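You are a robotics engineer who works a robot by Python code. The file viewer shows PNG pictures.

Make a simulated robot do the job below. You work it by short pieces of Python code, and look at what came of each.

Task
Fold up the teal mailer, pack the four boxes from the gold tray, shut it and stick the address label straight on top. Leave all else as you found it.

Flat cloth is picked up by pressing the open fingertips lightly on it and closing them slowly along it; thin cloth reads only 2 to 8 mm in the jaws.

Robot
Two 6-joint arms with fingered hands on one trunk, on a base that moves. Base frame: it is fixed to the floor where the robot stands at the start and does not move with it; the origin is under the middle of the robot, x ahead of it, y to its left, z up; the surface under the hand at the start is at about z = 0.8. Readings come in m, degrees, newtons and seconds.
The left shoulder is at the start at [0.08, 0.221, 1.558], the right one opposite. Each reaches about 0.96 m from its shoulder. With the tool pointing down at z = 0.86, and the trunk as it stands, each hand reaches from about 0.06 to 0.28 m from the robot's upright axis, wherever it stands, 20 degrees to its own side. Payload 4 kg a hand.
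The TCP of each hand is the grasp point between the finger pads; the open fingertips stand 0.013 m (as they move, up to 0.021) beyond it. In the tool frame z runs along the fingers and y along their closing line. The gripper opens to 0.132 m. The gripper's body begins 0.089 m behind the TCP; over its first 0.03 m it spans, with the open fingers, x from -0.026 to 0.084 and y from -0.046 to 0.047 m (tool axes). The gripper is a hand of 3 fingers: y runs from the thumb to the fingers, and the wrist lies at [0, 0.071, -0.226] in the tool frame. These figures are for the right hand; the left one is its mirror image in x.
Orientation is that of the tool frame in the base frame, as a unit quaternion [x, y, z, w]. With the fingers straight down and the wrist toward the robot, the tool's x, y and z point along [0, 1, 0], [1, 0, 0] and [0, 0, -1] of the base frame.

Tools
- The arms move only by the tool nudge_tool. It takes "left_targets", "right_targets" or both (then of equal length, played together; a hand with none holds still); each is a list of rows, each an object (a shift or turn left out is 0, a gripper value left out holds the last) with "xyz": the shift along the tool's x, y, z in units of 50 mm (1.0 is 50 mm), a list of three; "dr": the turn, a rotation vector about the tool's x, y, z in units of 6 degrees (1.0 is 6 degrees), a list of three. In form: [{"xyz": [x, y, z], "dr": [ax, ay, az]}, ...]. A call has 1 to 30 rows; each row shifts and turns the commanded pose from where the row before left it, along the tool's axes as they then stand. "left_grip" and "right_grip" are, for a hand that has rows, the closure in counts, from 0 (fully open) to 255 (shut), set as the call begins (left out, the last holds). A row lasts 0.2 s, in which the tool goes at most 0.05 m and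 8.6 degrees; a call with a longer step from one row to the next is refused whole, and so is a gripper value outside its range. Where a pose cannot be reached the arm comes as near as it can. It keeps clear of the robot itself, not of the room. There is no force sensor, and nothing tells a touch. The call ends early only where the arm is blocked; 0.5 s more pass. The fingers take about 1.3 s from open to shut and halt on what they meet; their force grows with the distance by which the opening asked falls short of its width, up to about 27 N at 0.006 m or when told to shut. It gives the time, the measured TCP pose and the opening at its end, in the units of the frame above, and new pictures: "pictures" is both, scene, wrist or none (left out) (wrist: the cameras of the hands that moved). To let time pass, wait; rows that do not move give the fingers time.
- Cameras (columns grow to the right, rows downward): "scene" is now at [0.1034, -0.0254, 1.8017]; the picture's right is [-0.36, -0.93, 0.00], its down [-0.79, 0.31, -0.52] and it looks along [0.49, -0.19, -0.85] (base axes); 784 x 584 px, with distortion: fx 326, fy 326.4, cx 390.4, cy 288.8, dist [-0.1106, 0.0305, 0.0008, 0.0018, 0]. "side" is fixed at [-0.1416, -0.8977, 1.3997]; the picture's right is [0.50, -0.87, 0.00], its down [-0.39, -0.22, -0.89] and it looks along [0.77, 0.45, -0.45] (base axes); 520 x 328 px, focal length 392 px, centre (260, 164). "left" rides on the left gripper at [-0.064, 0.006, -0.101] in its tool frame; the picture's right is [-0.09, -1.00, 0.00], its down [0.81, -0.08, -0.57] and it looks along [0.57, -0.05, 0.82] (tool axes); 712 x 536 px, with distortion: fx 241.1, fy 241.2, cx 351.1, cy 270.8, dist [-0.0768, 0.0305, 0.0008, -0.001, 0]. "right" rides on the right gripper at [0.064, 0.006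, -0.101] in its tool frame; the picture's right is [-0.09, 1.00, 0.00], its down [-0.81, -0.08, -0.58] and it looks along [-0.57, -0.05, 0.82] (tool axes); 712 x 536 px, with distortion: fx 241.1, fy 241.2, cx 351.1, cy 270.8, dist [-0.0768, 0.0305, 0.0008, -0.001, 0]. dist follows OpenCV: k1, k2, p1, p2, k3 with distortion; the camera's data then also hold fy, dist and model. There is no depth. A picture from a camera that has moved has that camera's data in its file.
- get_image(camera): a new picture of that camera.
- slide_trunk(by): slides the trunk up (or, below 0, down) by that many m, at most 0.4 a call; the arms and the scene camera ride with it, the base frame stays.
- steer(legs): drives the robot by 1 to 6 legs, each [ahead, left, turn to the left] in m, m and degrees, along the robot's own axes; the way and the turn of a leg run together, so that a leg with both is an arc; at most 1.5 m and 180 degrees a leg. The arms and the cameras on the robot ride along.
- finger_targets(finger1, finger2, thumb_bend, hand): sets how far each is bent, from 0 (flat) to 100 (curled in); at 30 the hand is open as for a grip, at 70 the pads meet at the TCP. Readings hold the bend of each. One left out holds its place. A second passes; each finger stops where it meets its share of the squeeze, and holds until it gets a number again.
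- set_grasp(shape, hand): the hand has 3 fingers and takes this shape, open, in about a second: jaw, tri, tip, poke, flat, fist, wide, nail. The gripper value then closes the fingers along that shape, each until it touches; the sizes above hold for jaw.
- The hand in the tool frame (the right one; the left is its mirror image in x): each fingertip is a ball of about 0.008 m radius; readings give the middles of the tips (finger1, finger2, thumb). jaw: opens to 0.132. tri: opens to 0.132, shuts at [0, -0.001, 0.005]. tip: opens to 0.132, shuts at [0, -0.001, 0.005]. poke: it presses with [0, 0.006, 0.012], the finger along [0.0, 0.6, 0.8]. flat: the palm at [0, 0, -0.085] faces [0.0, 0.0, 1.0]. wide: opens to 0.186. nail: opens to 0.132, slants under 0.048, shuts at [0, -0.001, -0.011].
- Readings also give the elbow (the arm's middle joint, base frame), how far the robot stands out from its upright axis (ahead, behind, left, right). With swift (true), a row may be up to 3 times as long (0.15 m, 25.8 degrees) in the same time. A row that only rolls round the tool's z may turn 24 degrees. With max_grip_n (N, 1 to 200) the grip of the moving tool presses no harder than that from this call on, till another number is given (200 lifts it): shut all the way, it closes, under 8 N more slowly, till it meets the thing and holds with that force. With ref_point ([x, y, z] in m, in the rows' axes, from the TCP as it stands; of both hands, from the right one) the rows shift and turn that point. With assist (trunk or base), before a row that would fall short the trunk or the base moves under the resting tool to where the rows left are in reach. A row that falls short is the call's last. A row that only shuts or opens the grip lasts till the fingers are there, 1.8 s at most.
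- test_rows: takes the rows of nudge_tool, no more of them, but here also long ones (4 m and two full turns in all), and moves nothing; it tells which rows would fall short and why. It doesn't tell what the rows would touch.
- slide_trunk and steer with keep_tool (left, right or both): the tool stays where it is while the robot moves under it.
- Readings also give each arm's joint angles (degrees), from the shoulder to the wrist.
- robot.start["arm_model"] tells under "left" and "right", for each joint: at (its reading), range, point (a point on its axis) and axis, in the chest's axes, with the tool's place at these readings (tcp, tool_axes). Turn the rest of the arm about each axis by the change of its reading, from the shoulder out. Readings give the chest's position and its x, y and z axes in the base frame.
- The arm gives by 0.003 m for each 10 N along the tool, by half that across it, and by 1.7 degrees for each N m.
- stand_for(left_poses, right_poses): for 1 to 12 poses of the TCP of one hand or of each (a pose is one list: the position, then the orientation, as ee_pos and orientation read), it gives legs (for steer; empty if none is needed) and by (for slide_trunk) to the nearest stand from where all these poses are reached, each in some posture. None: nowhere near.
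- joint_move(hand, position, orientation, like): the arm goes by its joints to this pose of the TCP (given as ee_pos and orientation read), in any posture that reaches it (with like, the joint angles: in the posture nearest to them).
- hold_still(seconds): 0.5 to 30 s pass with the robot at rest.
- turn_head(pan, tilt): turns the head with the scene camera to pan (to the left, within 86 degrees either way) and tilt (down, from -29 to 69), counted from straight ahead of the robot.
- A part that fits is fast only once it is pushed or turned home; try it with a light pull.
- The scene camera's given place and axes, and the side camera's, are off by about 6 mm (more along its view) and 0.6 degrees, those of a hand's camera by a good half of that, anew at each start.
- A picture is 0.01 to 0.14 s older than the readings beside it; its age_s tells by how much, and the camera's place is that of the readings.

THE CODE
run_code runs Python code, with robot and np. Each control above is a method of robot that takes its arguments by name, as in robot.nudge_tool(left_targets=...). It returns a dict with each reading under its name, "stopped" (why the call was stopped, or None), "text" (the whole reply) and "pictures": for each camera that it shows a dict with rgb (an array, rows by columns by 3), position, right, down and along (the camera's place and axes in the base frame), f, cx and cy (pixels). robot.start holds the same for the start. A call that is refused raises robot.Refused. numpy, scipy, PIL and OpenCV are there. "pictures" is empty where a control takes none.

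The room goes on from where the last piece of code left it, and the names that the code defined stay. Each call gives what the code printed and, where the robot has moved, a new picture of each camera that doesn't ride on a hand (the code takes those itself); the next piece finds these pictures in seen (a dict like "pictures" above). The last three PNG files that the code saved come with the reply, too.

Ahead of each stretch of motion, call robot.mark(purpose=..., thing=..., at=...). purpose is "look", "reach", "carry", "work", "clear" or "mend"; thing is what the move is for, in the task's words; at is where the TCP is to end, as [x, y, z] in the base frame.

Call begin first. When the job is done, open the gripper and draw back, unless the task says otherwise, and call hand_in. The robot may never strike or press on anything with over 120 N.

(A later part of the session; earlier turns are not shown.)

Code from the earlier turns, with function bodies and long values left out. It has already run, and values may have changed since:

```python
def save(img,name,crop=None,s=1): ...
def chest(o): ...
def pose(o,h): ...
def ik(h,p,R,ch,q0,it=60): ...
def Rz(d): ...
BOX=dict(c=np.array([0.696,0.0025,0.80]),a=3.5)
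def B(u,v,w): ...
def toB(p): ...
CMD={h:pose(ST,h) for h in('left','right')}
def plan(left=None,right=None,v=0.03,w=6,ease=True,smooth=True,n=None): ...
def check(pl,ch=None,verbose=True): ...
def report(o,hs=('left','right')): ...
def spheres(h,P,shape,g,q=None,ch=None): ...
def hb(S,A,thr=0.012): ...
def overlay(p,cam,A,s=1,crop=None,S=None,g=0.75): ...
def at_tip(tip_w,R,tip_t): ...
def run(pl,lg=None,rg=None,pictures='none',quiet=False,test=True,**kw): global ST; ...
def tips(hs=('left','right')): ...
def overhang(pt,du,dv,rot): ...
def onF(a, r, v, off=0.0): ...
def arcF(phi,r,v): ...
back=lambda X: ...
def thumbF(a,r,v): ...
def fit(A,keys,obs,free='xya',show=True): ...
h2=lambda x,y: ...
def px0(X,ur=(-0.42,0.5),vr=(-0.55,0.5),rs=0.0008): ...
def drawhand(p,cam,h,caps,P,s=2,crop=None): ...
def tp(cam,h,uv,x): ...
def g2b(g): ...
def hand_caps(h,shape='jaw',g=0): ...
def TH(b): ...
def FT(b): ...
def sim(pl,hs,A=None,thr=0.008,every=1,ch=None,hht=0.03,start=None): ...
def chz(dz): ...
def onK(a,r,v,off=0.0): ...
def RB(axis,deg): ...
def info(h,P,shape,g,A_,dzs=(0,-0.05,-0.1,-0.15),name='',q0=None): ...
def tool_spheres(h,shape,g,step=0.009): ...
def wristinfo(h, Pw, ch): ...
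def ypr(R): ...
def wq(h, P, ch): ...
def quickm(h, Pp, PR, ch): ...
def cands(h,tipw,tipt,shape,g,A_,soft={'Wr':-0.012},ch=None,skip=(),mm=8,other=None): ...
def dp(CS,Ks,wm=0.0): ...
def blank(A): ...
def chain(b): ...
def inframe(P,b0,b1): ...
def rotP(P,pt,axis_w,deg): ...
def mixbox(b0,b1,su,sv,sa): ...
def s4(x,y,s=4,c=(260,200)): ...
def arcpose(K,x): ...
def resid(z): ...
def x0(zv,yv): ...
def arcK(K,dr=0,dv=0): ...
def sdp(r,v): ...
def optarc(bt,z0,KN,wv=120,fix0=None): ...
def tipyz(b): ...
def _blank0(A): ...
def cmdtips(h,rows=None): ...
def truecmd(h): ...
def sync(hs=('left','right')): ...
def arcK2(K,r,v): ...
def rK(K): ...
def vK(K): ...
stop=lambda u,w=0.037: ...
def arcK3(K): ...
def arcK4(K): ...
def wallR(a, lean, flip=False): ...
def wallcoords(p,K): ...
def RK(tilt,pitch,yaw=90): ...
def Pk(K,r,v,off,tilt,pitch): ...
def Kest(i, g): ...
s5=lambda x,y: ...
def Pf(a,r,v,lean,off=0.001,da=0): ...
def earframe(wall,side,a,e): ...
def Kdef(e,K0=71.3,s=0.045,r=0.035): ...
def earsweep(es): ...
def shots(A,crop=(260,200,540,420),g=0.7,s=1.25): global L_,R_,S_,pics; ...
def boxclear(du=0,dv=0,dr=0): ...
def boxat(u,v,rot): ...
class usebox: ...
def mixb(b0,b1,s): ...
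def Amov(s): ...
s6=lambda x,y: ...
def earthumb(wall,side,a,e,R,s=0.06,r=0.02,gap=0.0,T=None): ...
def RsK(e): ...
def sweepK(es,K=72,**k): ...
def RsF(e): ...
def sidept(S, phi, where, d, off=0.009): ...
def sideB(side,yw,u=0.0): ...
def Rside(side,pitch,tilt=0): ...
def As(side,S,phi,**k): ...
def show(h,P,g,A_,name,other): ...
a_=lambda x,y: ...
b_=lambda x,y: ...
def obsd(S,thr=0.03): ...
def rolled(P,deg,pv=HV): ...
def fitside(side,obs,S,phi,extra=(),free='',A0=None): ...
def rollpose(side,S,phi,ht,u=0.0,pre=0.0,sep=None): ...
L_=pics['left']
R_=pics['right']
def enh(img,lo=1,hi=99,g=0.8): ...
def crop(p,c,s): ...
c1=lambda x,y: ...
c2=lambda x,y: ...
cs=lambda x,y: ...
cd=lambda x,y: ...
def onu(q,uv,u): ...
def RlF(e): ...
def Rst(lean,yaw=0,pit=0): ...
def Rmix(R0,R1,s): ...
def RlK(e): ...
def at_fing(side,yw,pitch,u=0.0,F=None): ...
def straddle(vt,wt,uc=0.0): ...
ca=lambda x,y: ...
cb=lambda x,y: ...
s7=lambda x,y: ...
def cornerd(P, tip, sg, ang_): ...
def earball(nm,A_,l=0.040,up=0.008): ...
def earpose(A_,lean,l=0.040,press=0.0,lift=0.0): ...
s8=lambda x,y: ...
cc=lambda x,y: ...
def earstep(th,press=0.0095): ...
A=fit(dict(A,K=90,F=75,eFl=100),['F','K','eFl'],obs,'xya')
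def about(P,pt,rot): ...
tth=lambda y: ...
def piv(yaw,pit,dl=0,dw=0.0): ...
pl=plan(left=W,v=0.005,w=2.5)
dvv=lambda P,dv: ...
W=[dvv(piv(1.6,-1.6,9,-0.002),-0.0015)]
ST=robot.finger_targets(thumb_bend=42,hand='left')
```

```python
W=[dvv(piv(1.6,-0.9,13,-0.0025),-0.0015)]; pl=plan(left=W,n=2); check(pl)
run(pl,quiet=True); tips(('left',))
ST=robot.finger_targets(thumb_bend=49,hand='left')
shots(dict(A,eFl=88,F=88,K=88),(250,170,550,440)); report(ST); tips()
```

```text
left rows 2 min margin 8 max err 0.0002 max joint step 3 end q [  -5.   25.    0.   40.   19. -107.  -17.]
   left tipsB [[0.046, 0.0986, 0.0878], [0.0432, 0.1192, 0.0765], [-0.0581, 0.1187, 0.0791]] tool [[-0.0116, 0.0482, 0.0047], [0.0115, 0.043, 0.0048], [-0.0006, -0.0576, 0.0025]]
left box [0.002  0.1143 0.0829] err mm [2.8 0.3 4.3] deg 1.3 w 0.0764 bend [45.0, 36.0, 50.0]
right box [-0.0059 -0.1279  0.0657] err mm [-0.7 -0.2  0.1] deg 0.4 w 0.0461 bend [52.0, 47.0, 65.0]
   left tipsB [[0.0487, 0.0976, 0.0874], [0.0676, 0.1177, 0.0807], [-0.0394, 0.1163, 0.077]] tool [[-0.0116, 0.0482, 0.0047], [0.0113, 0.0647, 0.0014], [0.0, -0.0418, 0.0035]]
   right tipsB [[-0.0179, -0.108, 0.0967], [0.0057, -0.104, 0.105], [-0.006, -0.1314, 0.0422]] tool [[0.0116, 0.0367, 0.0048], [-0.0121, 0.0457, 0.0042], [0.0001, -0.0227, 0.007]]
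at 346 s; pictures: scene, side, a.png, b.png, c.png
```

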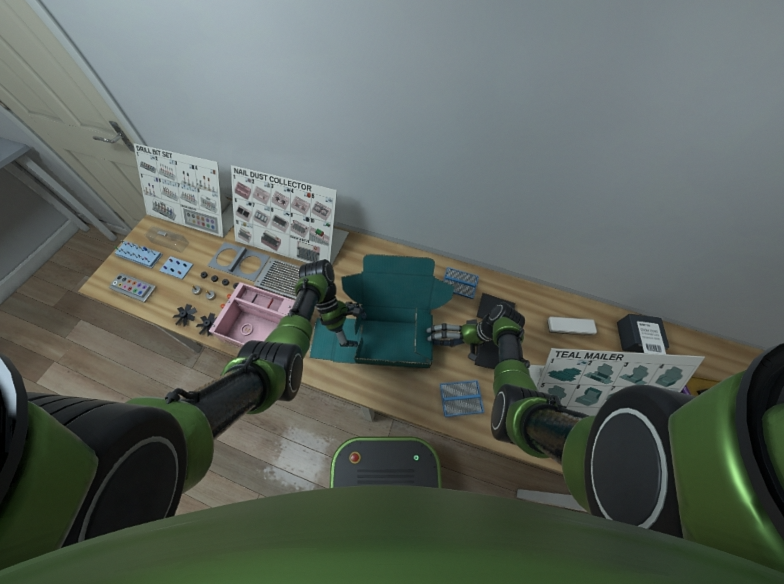

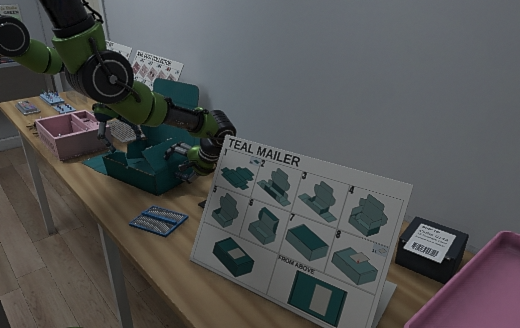

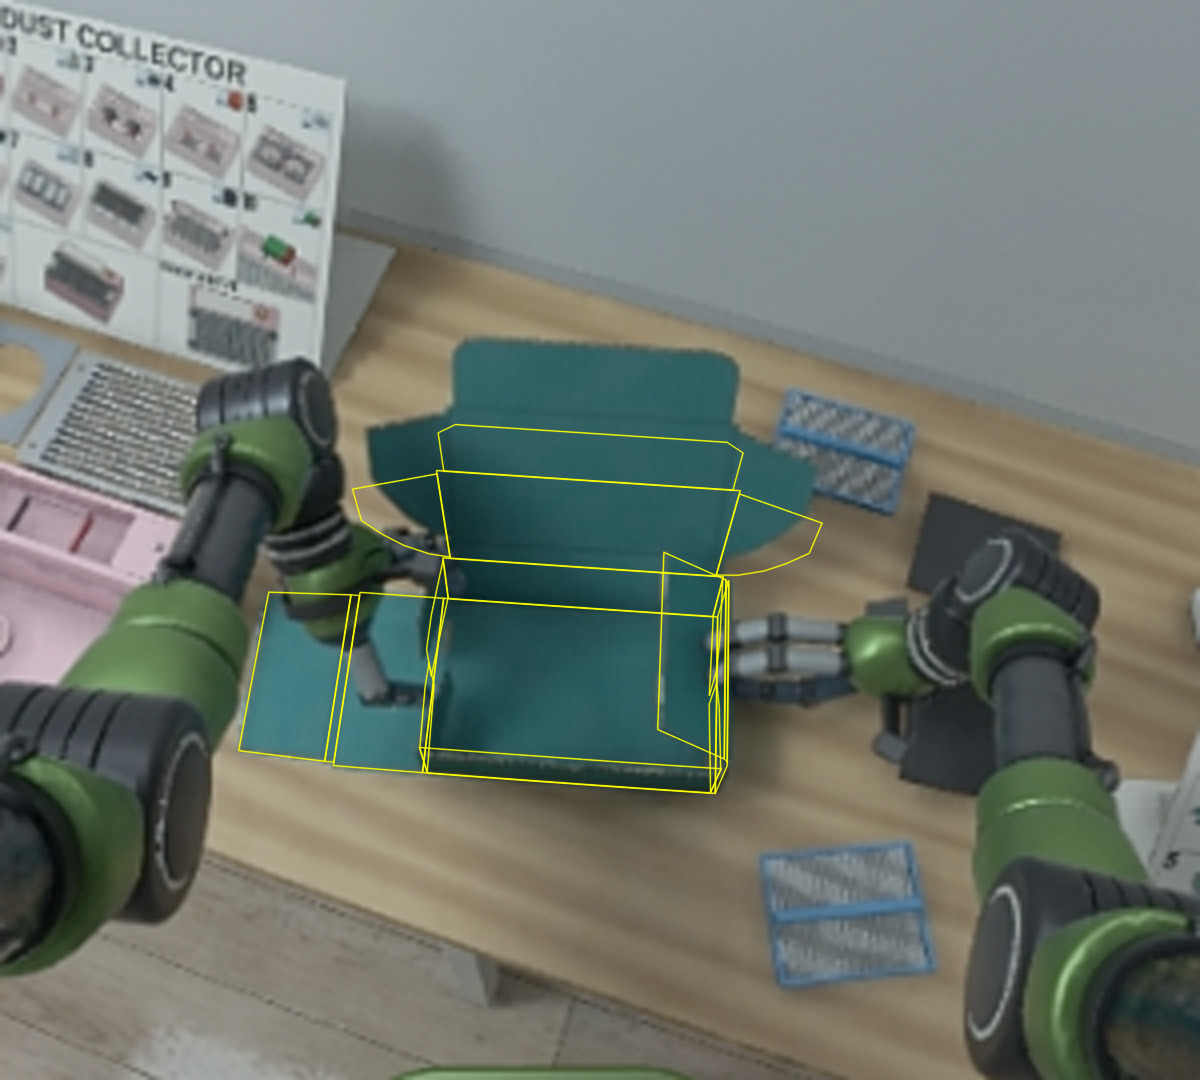

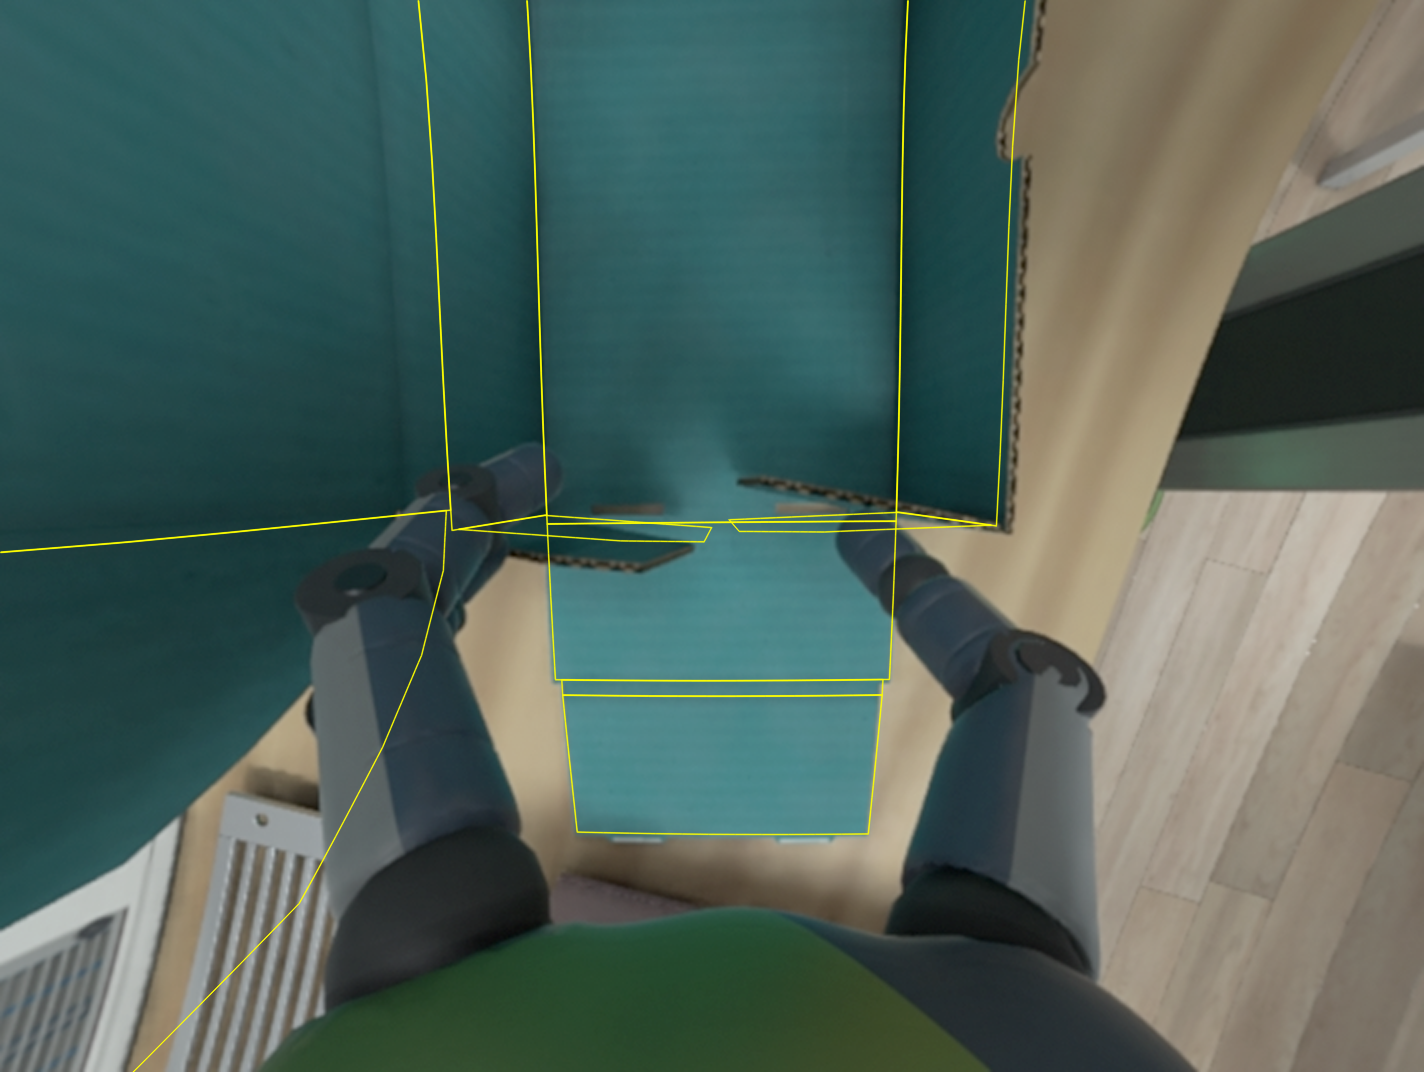

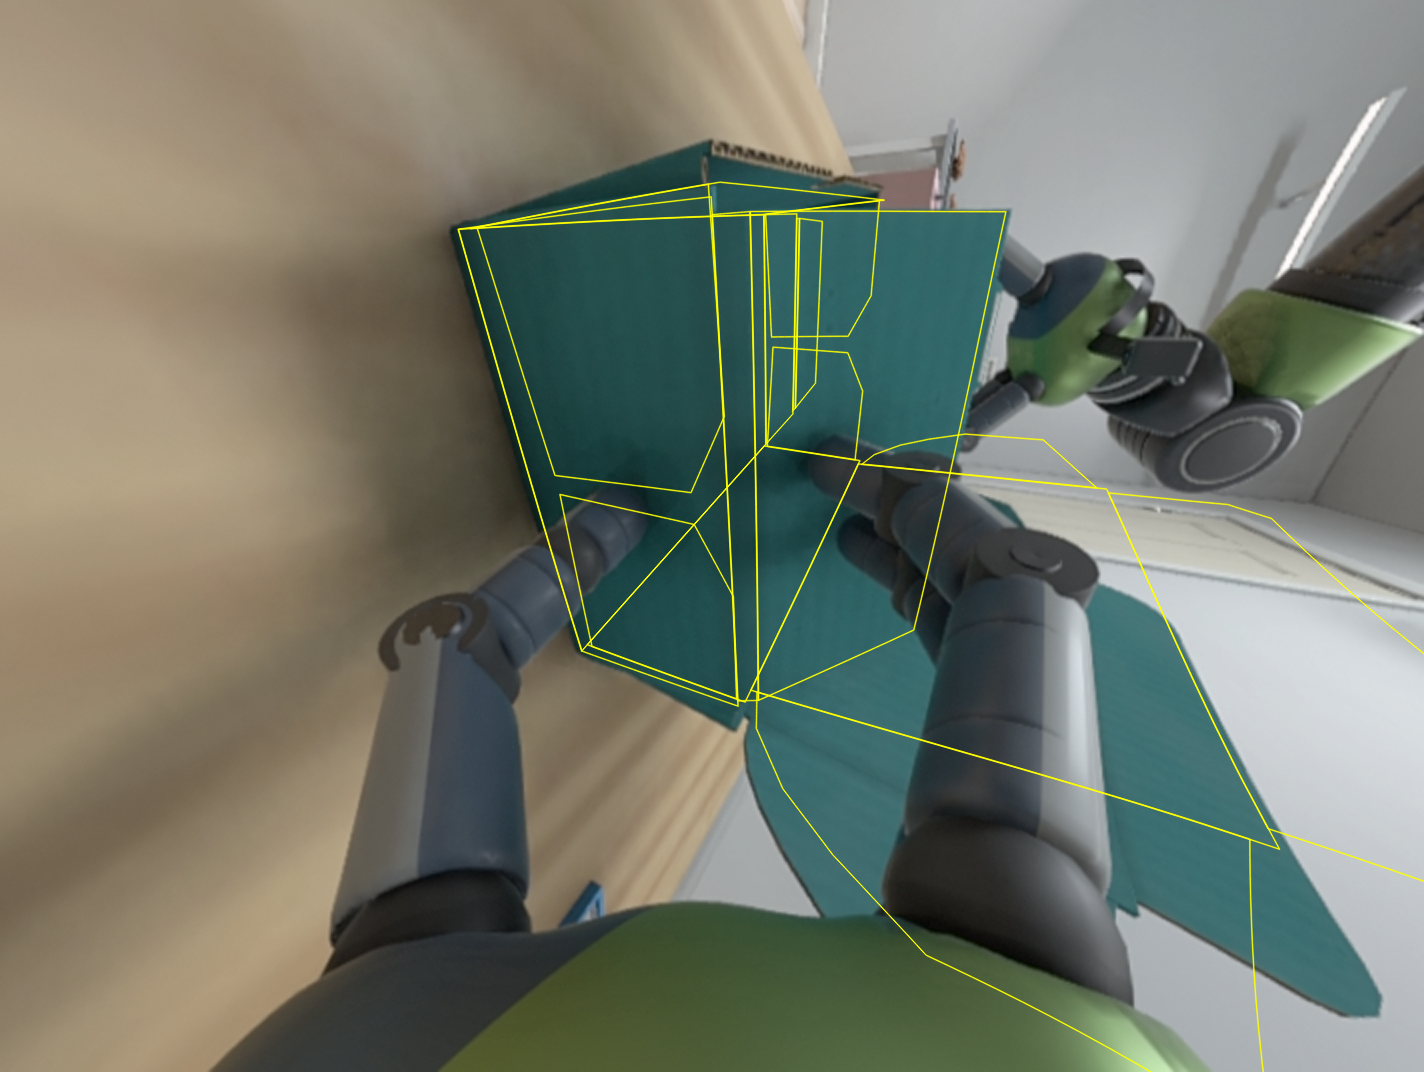

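```python
obs=[('left',L_,('Sl',1),h2(888,680)),('left',L_,('Sl',2),h2(553,682)),('left',L_,('F',1,2),h2(1010,500)),('left',L_,('F',1,2),h2(1036,30)),('left',L_,('K',1,2),h2(402,440)),('left',L_,('K',1,2),h2(372,50)),
 ('left',L_,('eFl',2),h2(752,478)),('left',L_,('eKl',1),h2(692,546)),('left',L_,('eKl',2),h2(642,566)),('left',L_,('F',0,3),h2(902,300)),('left',L_,('K',0,3),h2(539,300)),
 ('right',R_,('Sr',0,3),h2(500,390)),('right',R_,('Sr',0,3),h2(582,645)),('right',R_,('Sr',0,1),h2(600,199)),('right',R_,('F',1),h2(712,146))]
A=fit(dict(A,K=73,F=82,eFl=100,eKl=80),['F','K','eFl','eKl'],obs,'xya'); report(ST); tips()
p,R=pose(ST,'left'); T_=np.array([p+R@np.array(t) for t in ST['left_fingertips']])
save(overlay(L_,'left',A,6,(180,200,380,330),S=(T_,np.full(3,0.008)),g=0.55),'a.png'); save(crop(L_,(180,200,380,330),6),'b.png')
for l in(0.02,0.03,0.04): print(l,earball('eKl',A,l).round(4))
```

```text
{'F': 84.9, 'K': 74.1, 'eFl': 100.5, 'eKl': 80.3} box [-0.0458 -0.0227  0.    ] -8.17 res [-0.6 -0.6 -0.1 -2.8 -0.2  0.9 -2.8 -1.   0.5  0.1  3.6 -0.3  0.8  0.5
 -0.2  0.3  1.1 -2.3 -0.2  2.4  0.2]
left box [0.0017 0.115  0.0829] err mm [2.8 0.3 4.3] deg 1.3 w 0.0764 bend [45.0, 36.0, 50.0]
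right box [-0.004  -0.1272  0.0657] err mm [-0.7 -0.2  0.1] deg 0.4 w 0.0461 bend [52.0, 47.0, 65.0]
   left tipsB [[0.0486, 0.0987, 0.0874], [0.0673, 0.1191, 0.0807], [-0.0398, 0.1167, 0.077]] tool [[-0.0116, 0.0482, 0.0047], [0.0113, 0.0647, 0.0014], [0.0, -0.0418, 0.0035]]
   right tipsB [[-0.0162, -0.1075, 0.0967], [0.0074, -0.1032, 0.105], [-0.0041, -0.1307, 0.0422]] tool [[0.0116, 0.0367, 0.0048], [-0.0121, 0.0457, 0.0042], [0.0001, -0.0227, 0.007]]
0.02 [0.0797 0.1183 0.0803]
0.03 [0.0702 0.12   0.083 ]
0.04 [0.0607 0.1217 0.0858]
at 346 s; pictures: a.png, b.png
```

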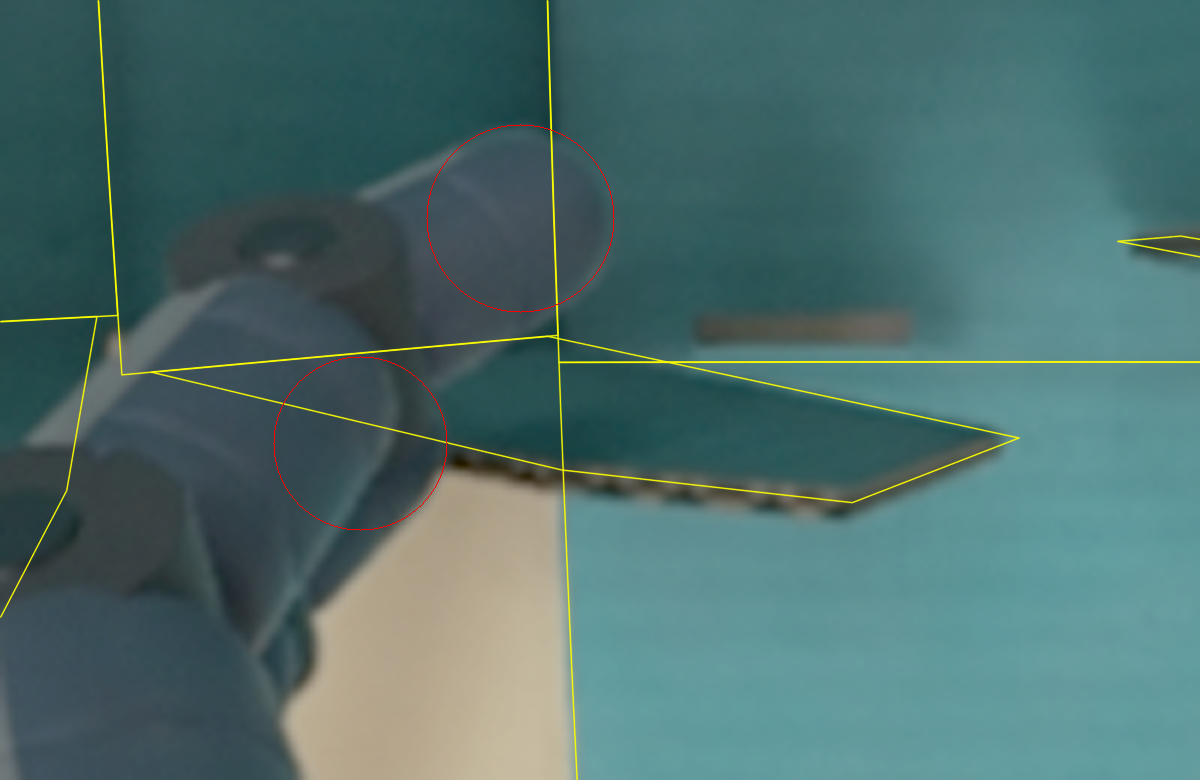

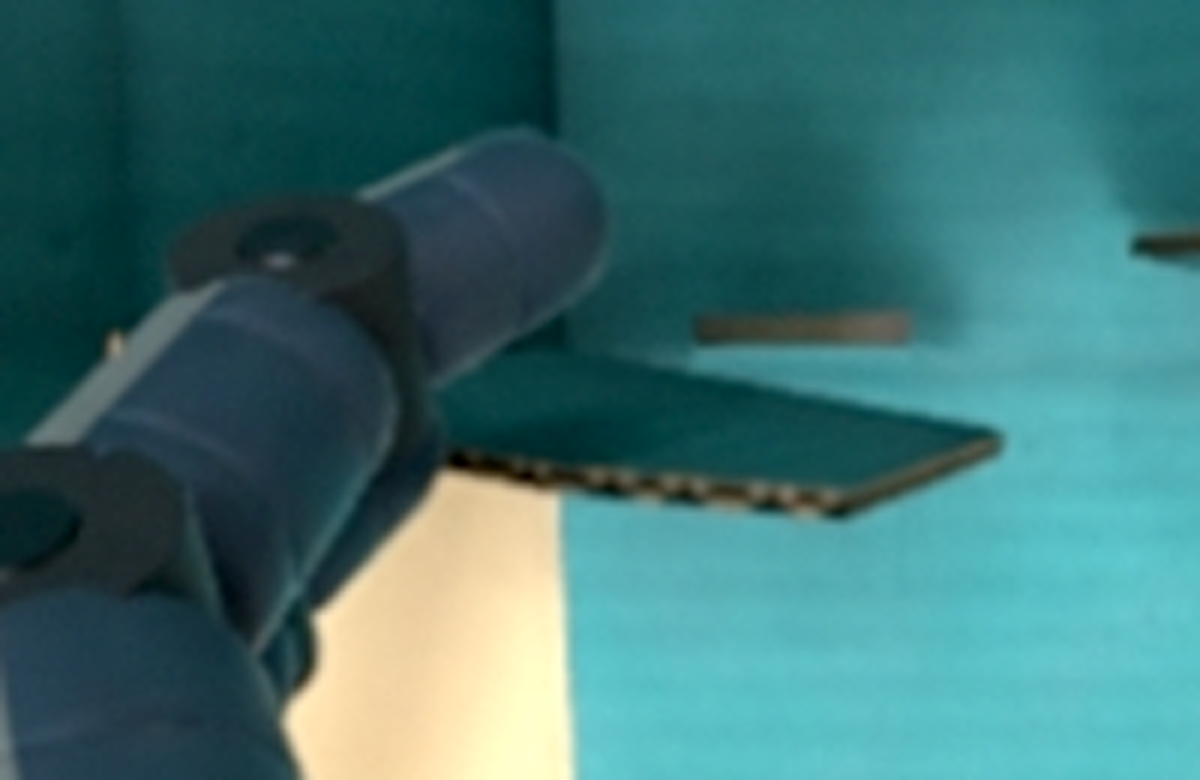

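```python
TF2=np.array([0.0113,0.0647,0.0020]); C1=CMD['left']; f2c=C1[0]+C1[1]@TF2; print(toB(f2c))
def thtip(b): t=np.array(chain(b)[-1]); return np.array([0,-t[0]-0.001,t[1]-0.001])
def holdpose(f2B,yaw,pit,dl=0):
    R=RB((0,0,1),yaw)@RB((0,-1,0),pit)@RB((1,0,0),dl)@C1[1]; return at_tip(B(*f2B),R,TF2)
f0=toB(f2c); f90=f0+[-0.0226,0.0003,-0.0058]
q0=np.array(ST['left_joint angles'])
for dl in(0,-6,-12):
  for yaw,pit in((6,8),(7,9)):
    P=holdpose(f90,yaw,pit,dl); q,e=ik('left',*P,chest(ST),q0,600)
    print(dl,yaw,pit,[toB(P[0]+P[1]@thtip(b)).round(3).tolist() for b in(5,20,33)],q.round(0),round(float(e),4),str(hb(spheres('left',P,'jaw',(36,5),q),dict(A,K=90,F=72,eFl=83),0.012)).replace("'",""))
```

```text
[0.06438933 0.11829401 0.07449964]
0 6 8 [[-0.122, 0.111, 0.055], [-0.106, 0.107, 0.049], [-0.091, 0.105, 0.047]] [  -5.   12.    0.   58.   22. -102.  -12.] 0.0 {F: (12, th1), eKl: (-6, f22)}
0 7 9 [[-0.121, 0.108, 0.052], [-0.106, 0.105, 0.047], [-0.09, 0.103, 0.045]] [  -5.   12.    0.   59.   22. -101.  -12.] 0.0 {F: (10, th1), eFl: (11, th1), eKl: (-6, f22)}
-6 6 8 [[-0.122, 0.112, 0.054], [-0.106, 0.107, 0.049], [-0.091, 0.105, 0.047]] [  -2.   14.    0.   55.   25. -102.  -19.] 0.0 {eKl: (-6, f22)}
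-6 7 9 [[-0.121, 0.109, 0.051], [-0.106, 0.105, 0.046], [-0.09, 0.102, 0.045]] [  -2.   12.    0.   56.   25. -101.  -18.] 0.0 {F: (10, th1), eFl: (12, th1), eKl: (-6, f22)}
-12 6 8 [[-0.122, 0.113, 0.053], [-0.106, 0.107, 0.048], [-0.091, 0.104, 0.047]] [   1.   15.    0.   50.   28. -101.  -25.] 0.0 {eKl: (-6, f22)}
-12 7 9 [[-0.121, 0.11, 0.05], [-0.106, 0.105, 0.046], [-0.09, 0.102, 0.045]] [   1.   14.    0.   51.   28. -100.  -25.] 0.0 {F: (12, th1), eKl: (-6, f22)}
at 346 s; pictures: none, as the robot has not moved
```

```python
robot.mark(purpose='mend',thing='front and back walls of the teal mailer',at=holdpose(f90,6,7)[0].round(3).tolist())
ST=robot.finger_targets(finger1=45,finger2=37,thumb_bend=5,hand='left'); report(ST,('left',)); tips(('left',))
def arc(s):
    r=np.hypot(0.0097,0.0807); a0=np.radians(6.9); a=a0+np.radians(16.5)*s
    return f0+[-(r*np.sin(a)-r*np.sin(a0)),0.0003*s,r*np.cos(a)-r*np.cos(a0)]
W=[holdpose(arc(0.33),1.5,0.3),holdpose(arc(0.66),4,1.5),holdpose(arc(0.9),5.5,4.2),holdpose(arc(1),6,7)]
pl=plan(left=W,v=0.005,w=2)
sim(pl,{'left':('jaw',0,(37,5)),'right':('jaw',0,(47,64))},lambda s:dict(A,F=72,eFl=83,K=74+16*min(1,s*1.2)),0.008,1)
shots(A,(250,170,550,440))
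```

```text
left box [0.0017 0.1148 0.0834] err mm [2.7 0.1 4.8] deg 1.8 w 0.1329 bend [45.0, 41.0, 18.0]
   left tipsB [[0.0489, 0.0983, 0.0885], [0.0595, 0.1182, 0.0775], [-0.0953, 0.1274, 0.0848]] tool [[-0.0119, 0.0486, 0.0047], [0.0118, 0.0568, 0.0053], [0.0002, -0.0972, -0.0102]]
left rows 8 min margin 8 max err 0.0002 max joint step 5 end q [  -5.   13.    0.   57.   22. -103.  -12.]
0  L{eKl: (-7, f22)}
1  L{eKl: (-7, f22)}
2  L{eKl: (-7, f22)}
3  L{eKl: (-7, f22)}
4  L{eKl: (-7, f22)}
5  L{eKl: (-7, f22)}
6  L{eKl: (-6, f22)}
7  L{eKl: (-7, f22)}
at 348 s; pictures: scene, side, a.png, b.png, c.png
```

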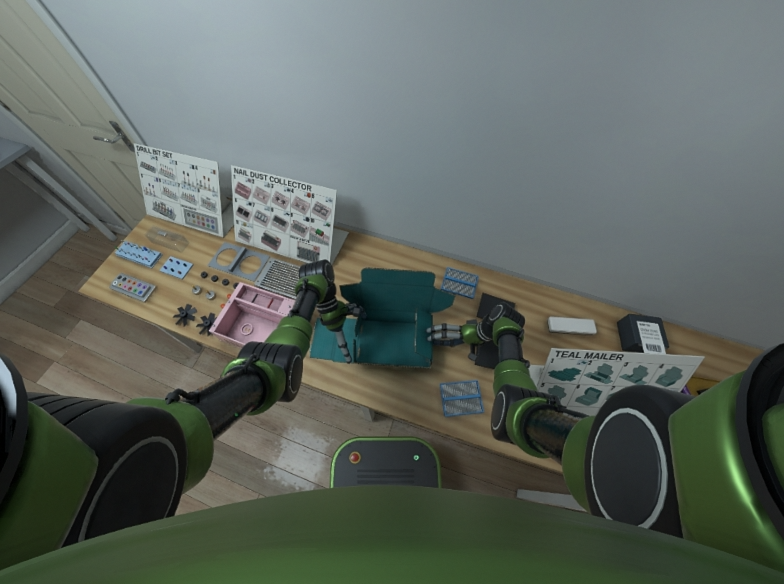

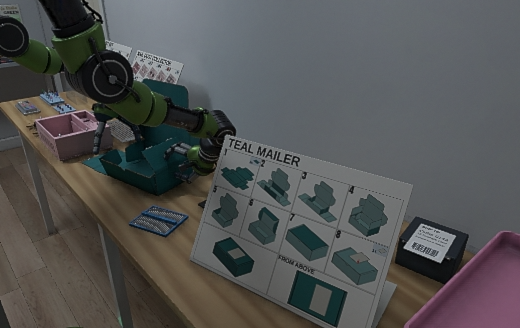

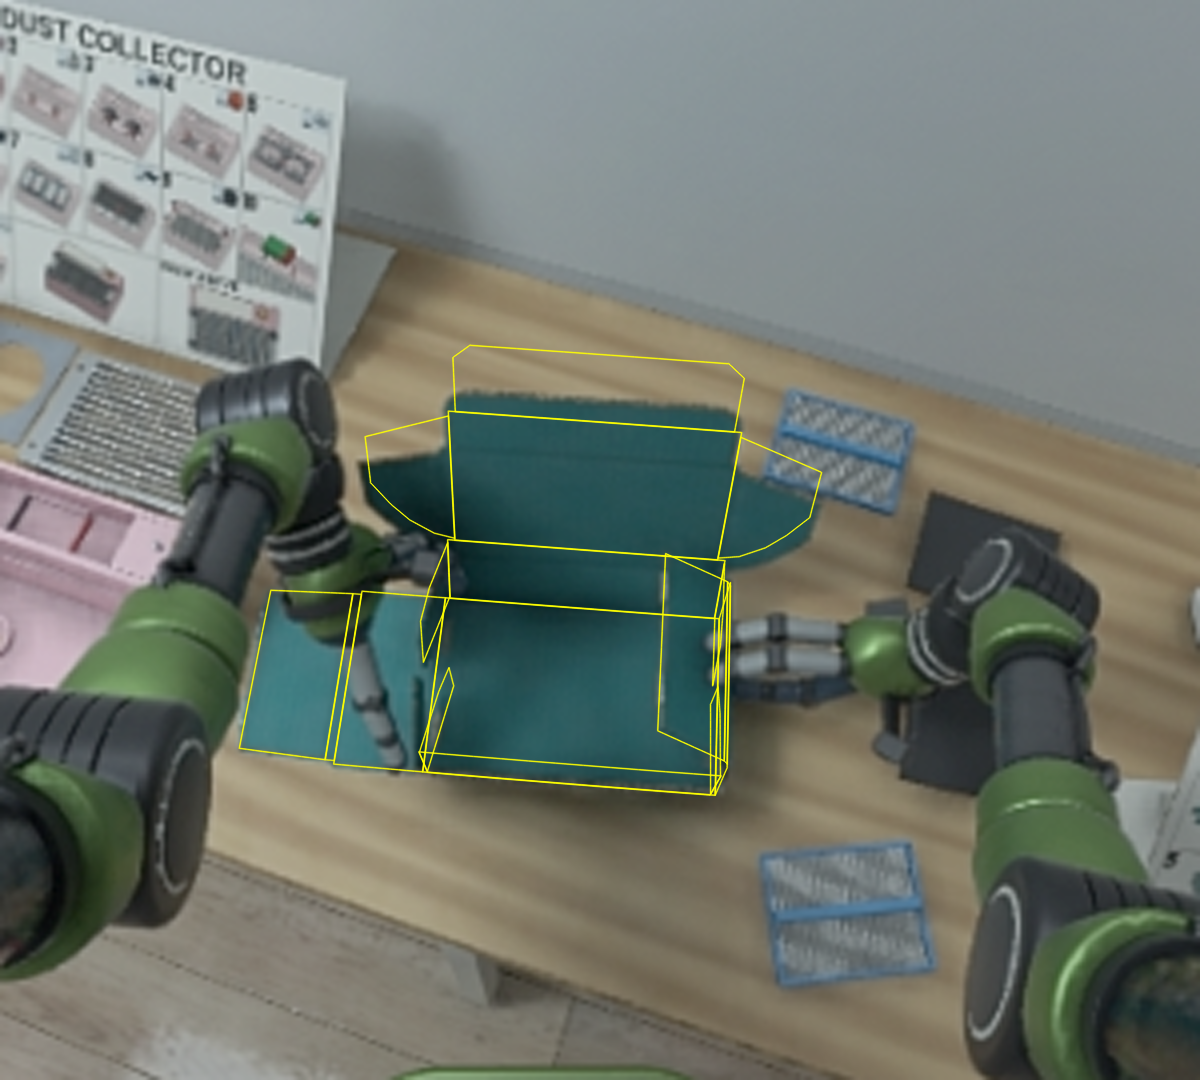

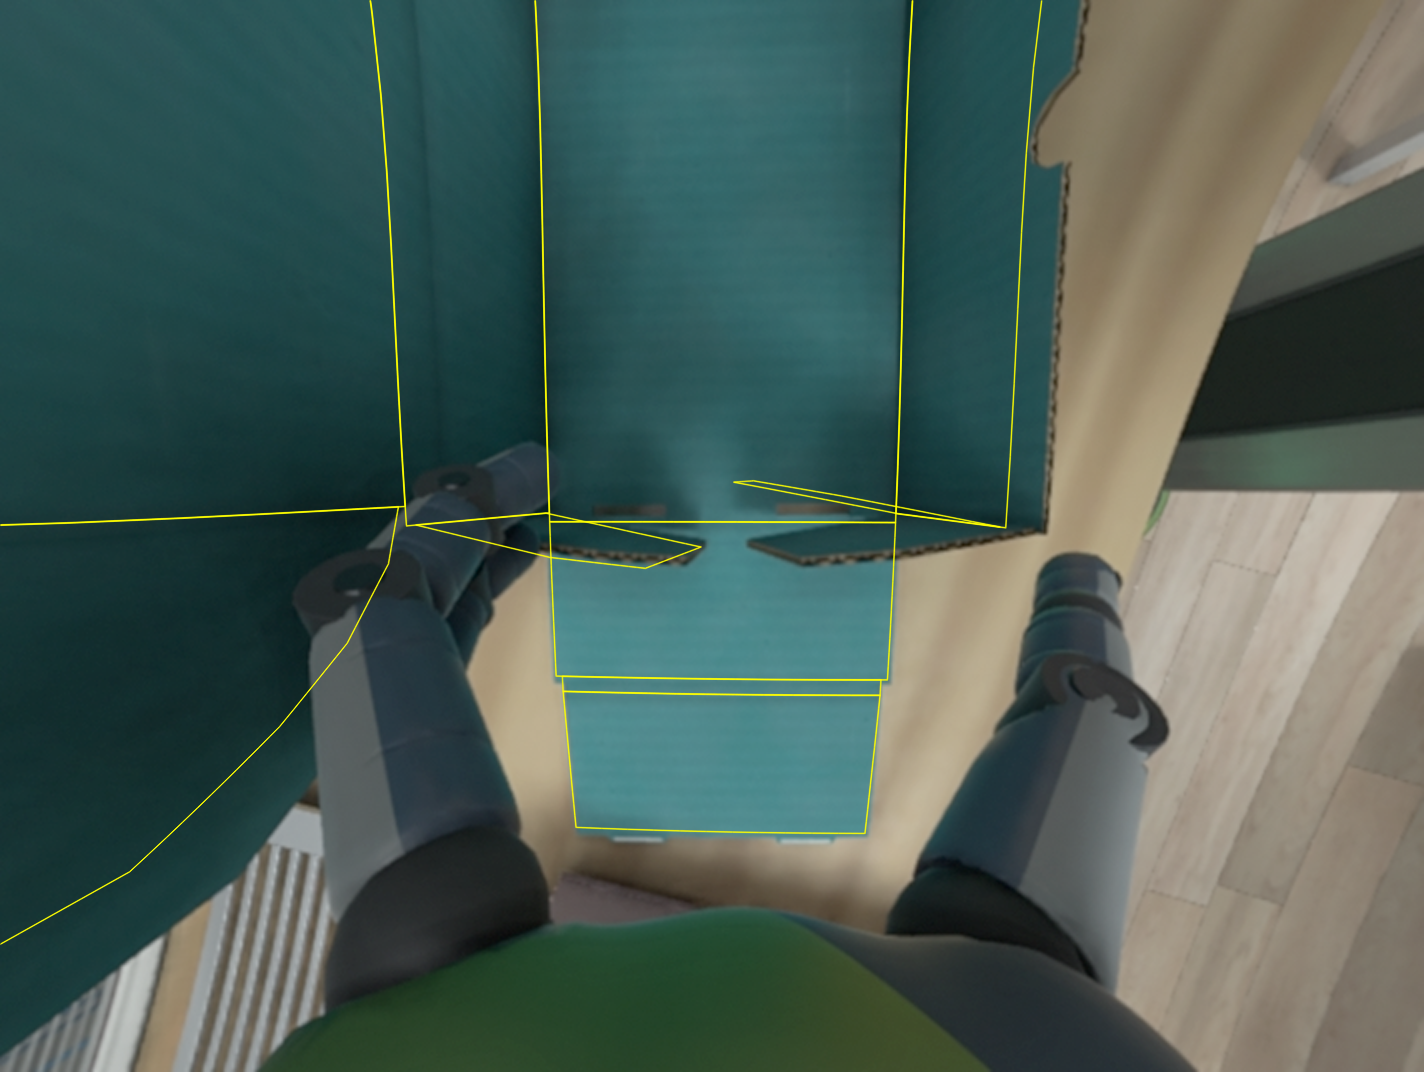

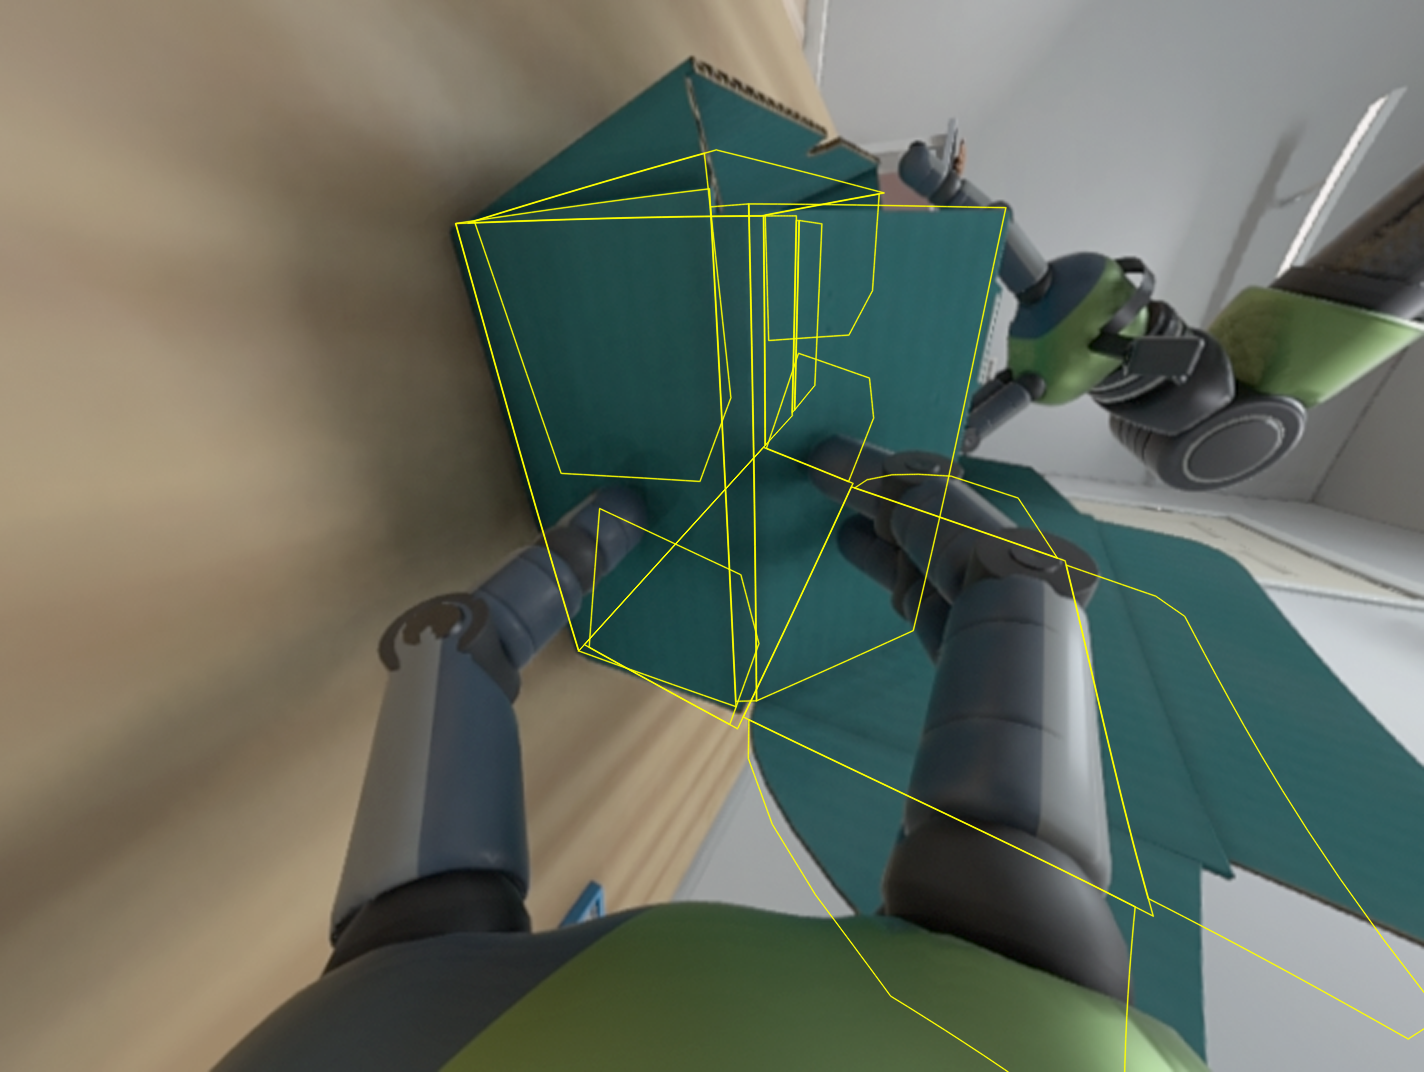

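```python
W=[holdpose(arc(0.33)+[0,0,0.0005],1,0),holdpose(arc(0.66)+[0,0,0.001],3,0.7),holdpose(arc(0.93)+[0,0,0.0005],5.3,3.5),holdpose(arc(0.96),6,7)]
pl=plan(left=W,v=0.005,w=2)
sim(pl,{'left':('jaw',0,(39,6)),'right':('jaw',0,(47,64))},lambda s:dict(A,F=73,eFl=83,K=82+8*min(1,s*1.2)),0.010,1)
run(pl,quiet=True); A.update(F=73,K=90,eFl=83,eKl=83); shots(A,(250,170,550,440)); report(ST); tips()
```

```text
left rows 8 min margin 7 max err 0.0002 max joint step 5 end q [  -5.   13.    0.   57.   22. -103.  -12.]
0  L{eKl: (-8, f22)}
1  L{eKl: (-7, f22)}
2  L{eKl: (-7, f22)}
3  L{eKl: (-6, f22)}
4  L{eKl: (-6, f22)}
5  L{eKl: (-7, f22)}
6  L{eKl: (-7, f22)}
7  L{eKl: (-7, f22)}
left box [-0.0195  0.1095  0.0699] err mm [2.5 1.4 5. ] deg 1.8 w 0.1347 bend [45.0, 34.0, 18.0]
right box [-0.0044 -0.1272  0.0658] err mm [-1.1 -0.3  0.2] deg 0.4 w 0.0457 bend [52.0, 47.0, 65.0]
   left tipsB [[0.0281, 0.0975, 0.0807], [0.0492, 0.1198, 0.0748], [-0.1192, 0.1136, 0.0598]] tool [[-0.0119, 0.0486, 0.0047], [0.0122, 0.0685, 0.0036], [0.0005, -0.0996, -0.0113]]
   right tipsB [[-0.0166, -0.1075, 0.0968], [0.007, -0.1032, 0.1051], [-0.0045, -0.1307, 0.0423]] tool [[0.0116, 0.0367, 0.0048], [-0.0121, 0.0457, 0.0042], [0.0001, -0.0227, 0.007]]
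at 350 s; pictures: scene, side, a.png, b.png, c.png
```

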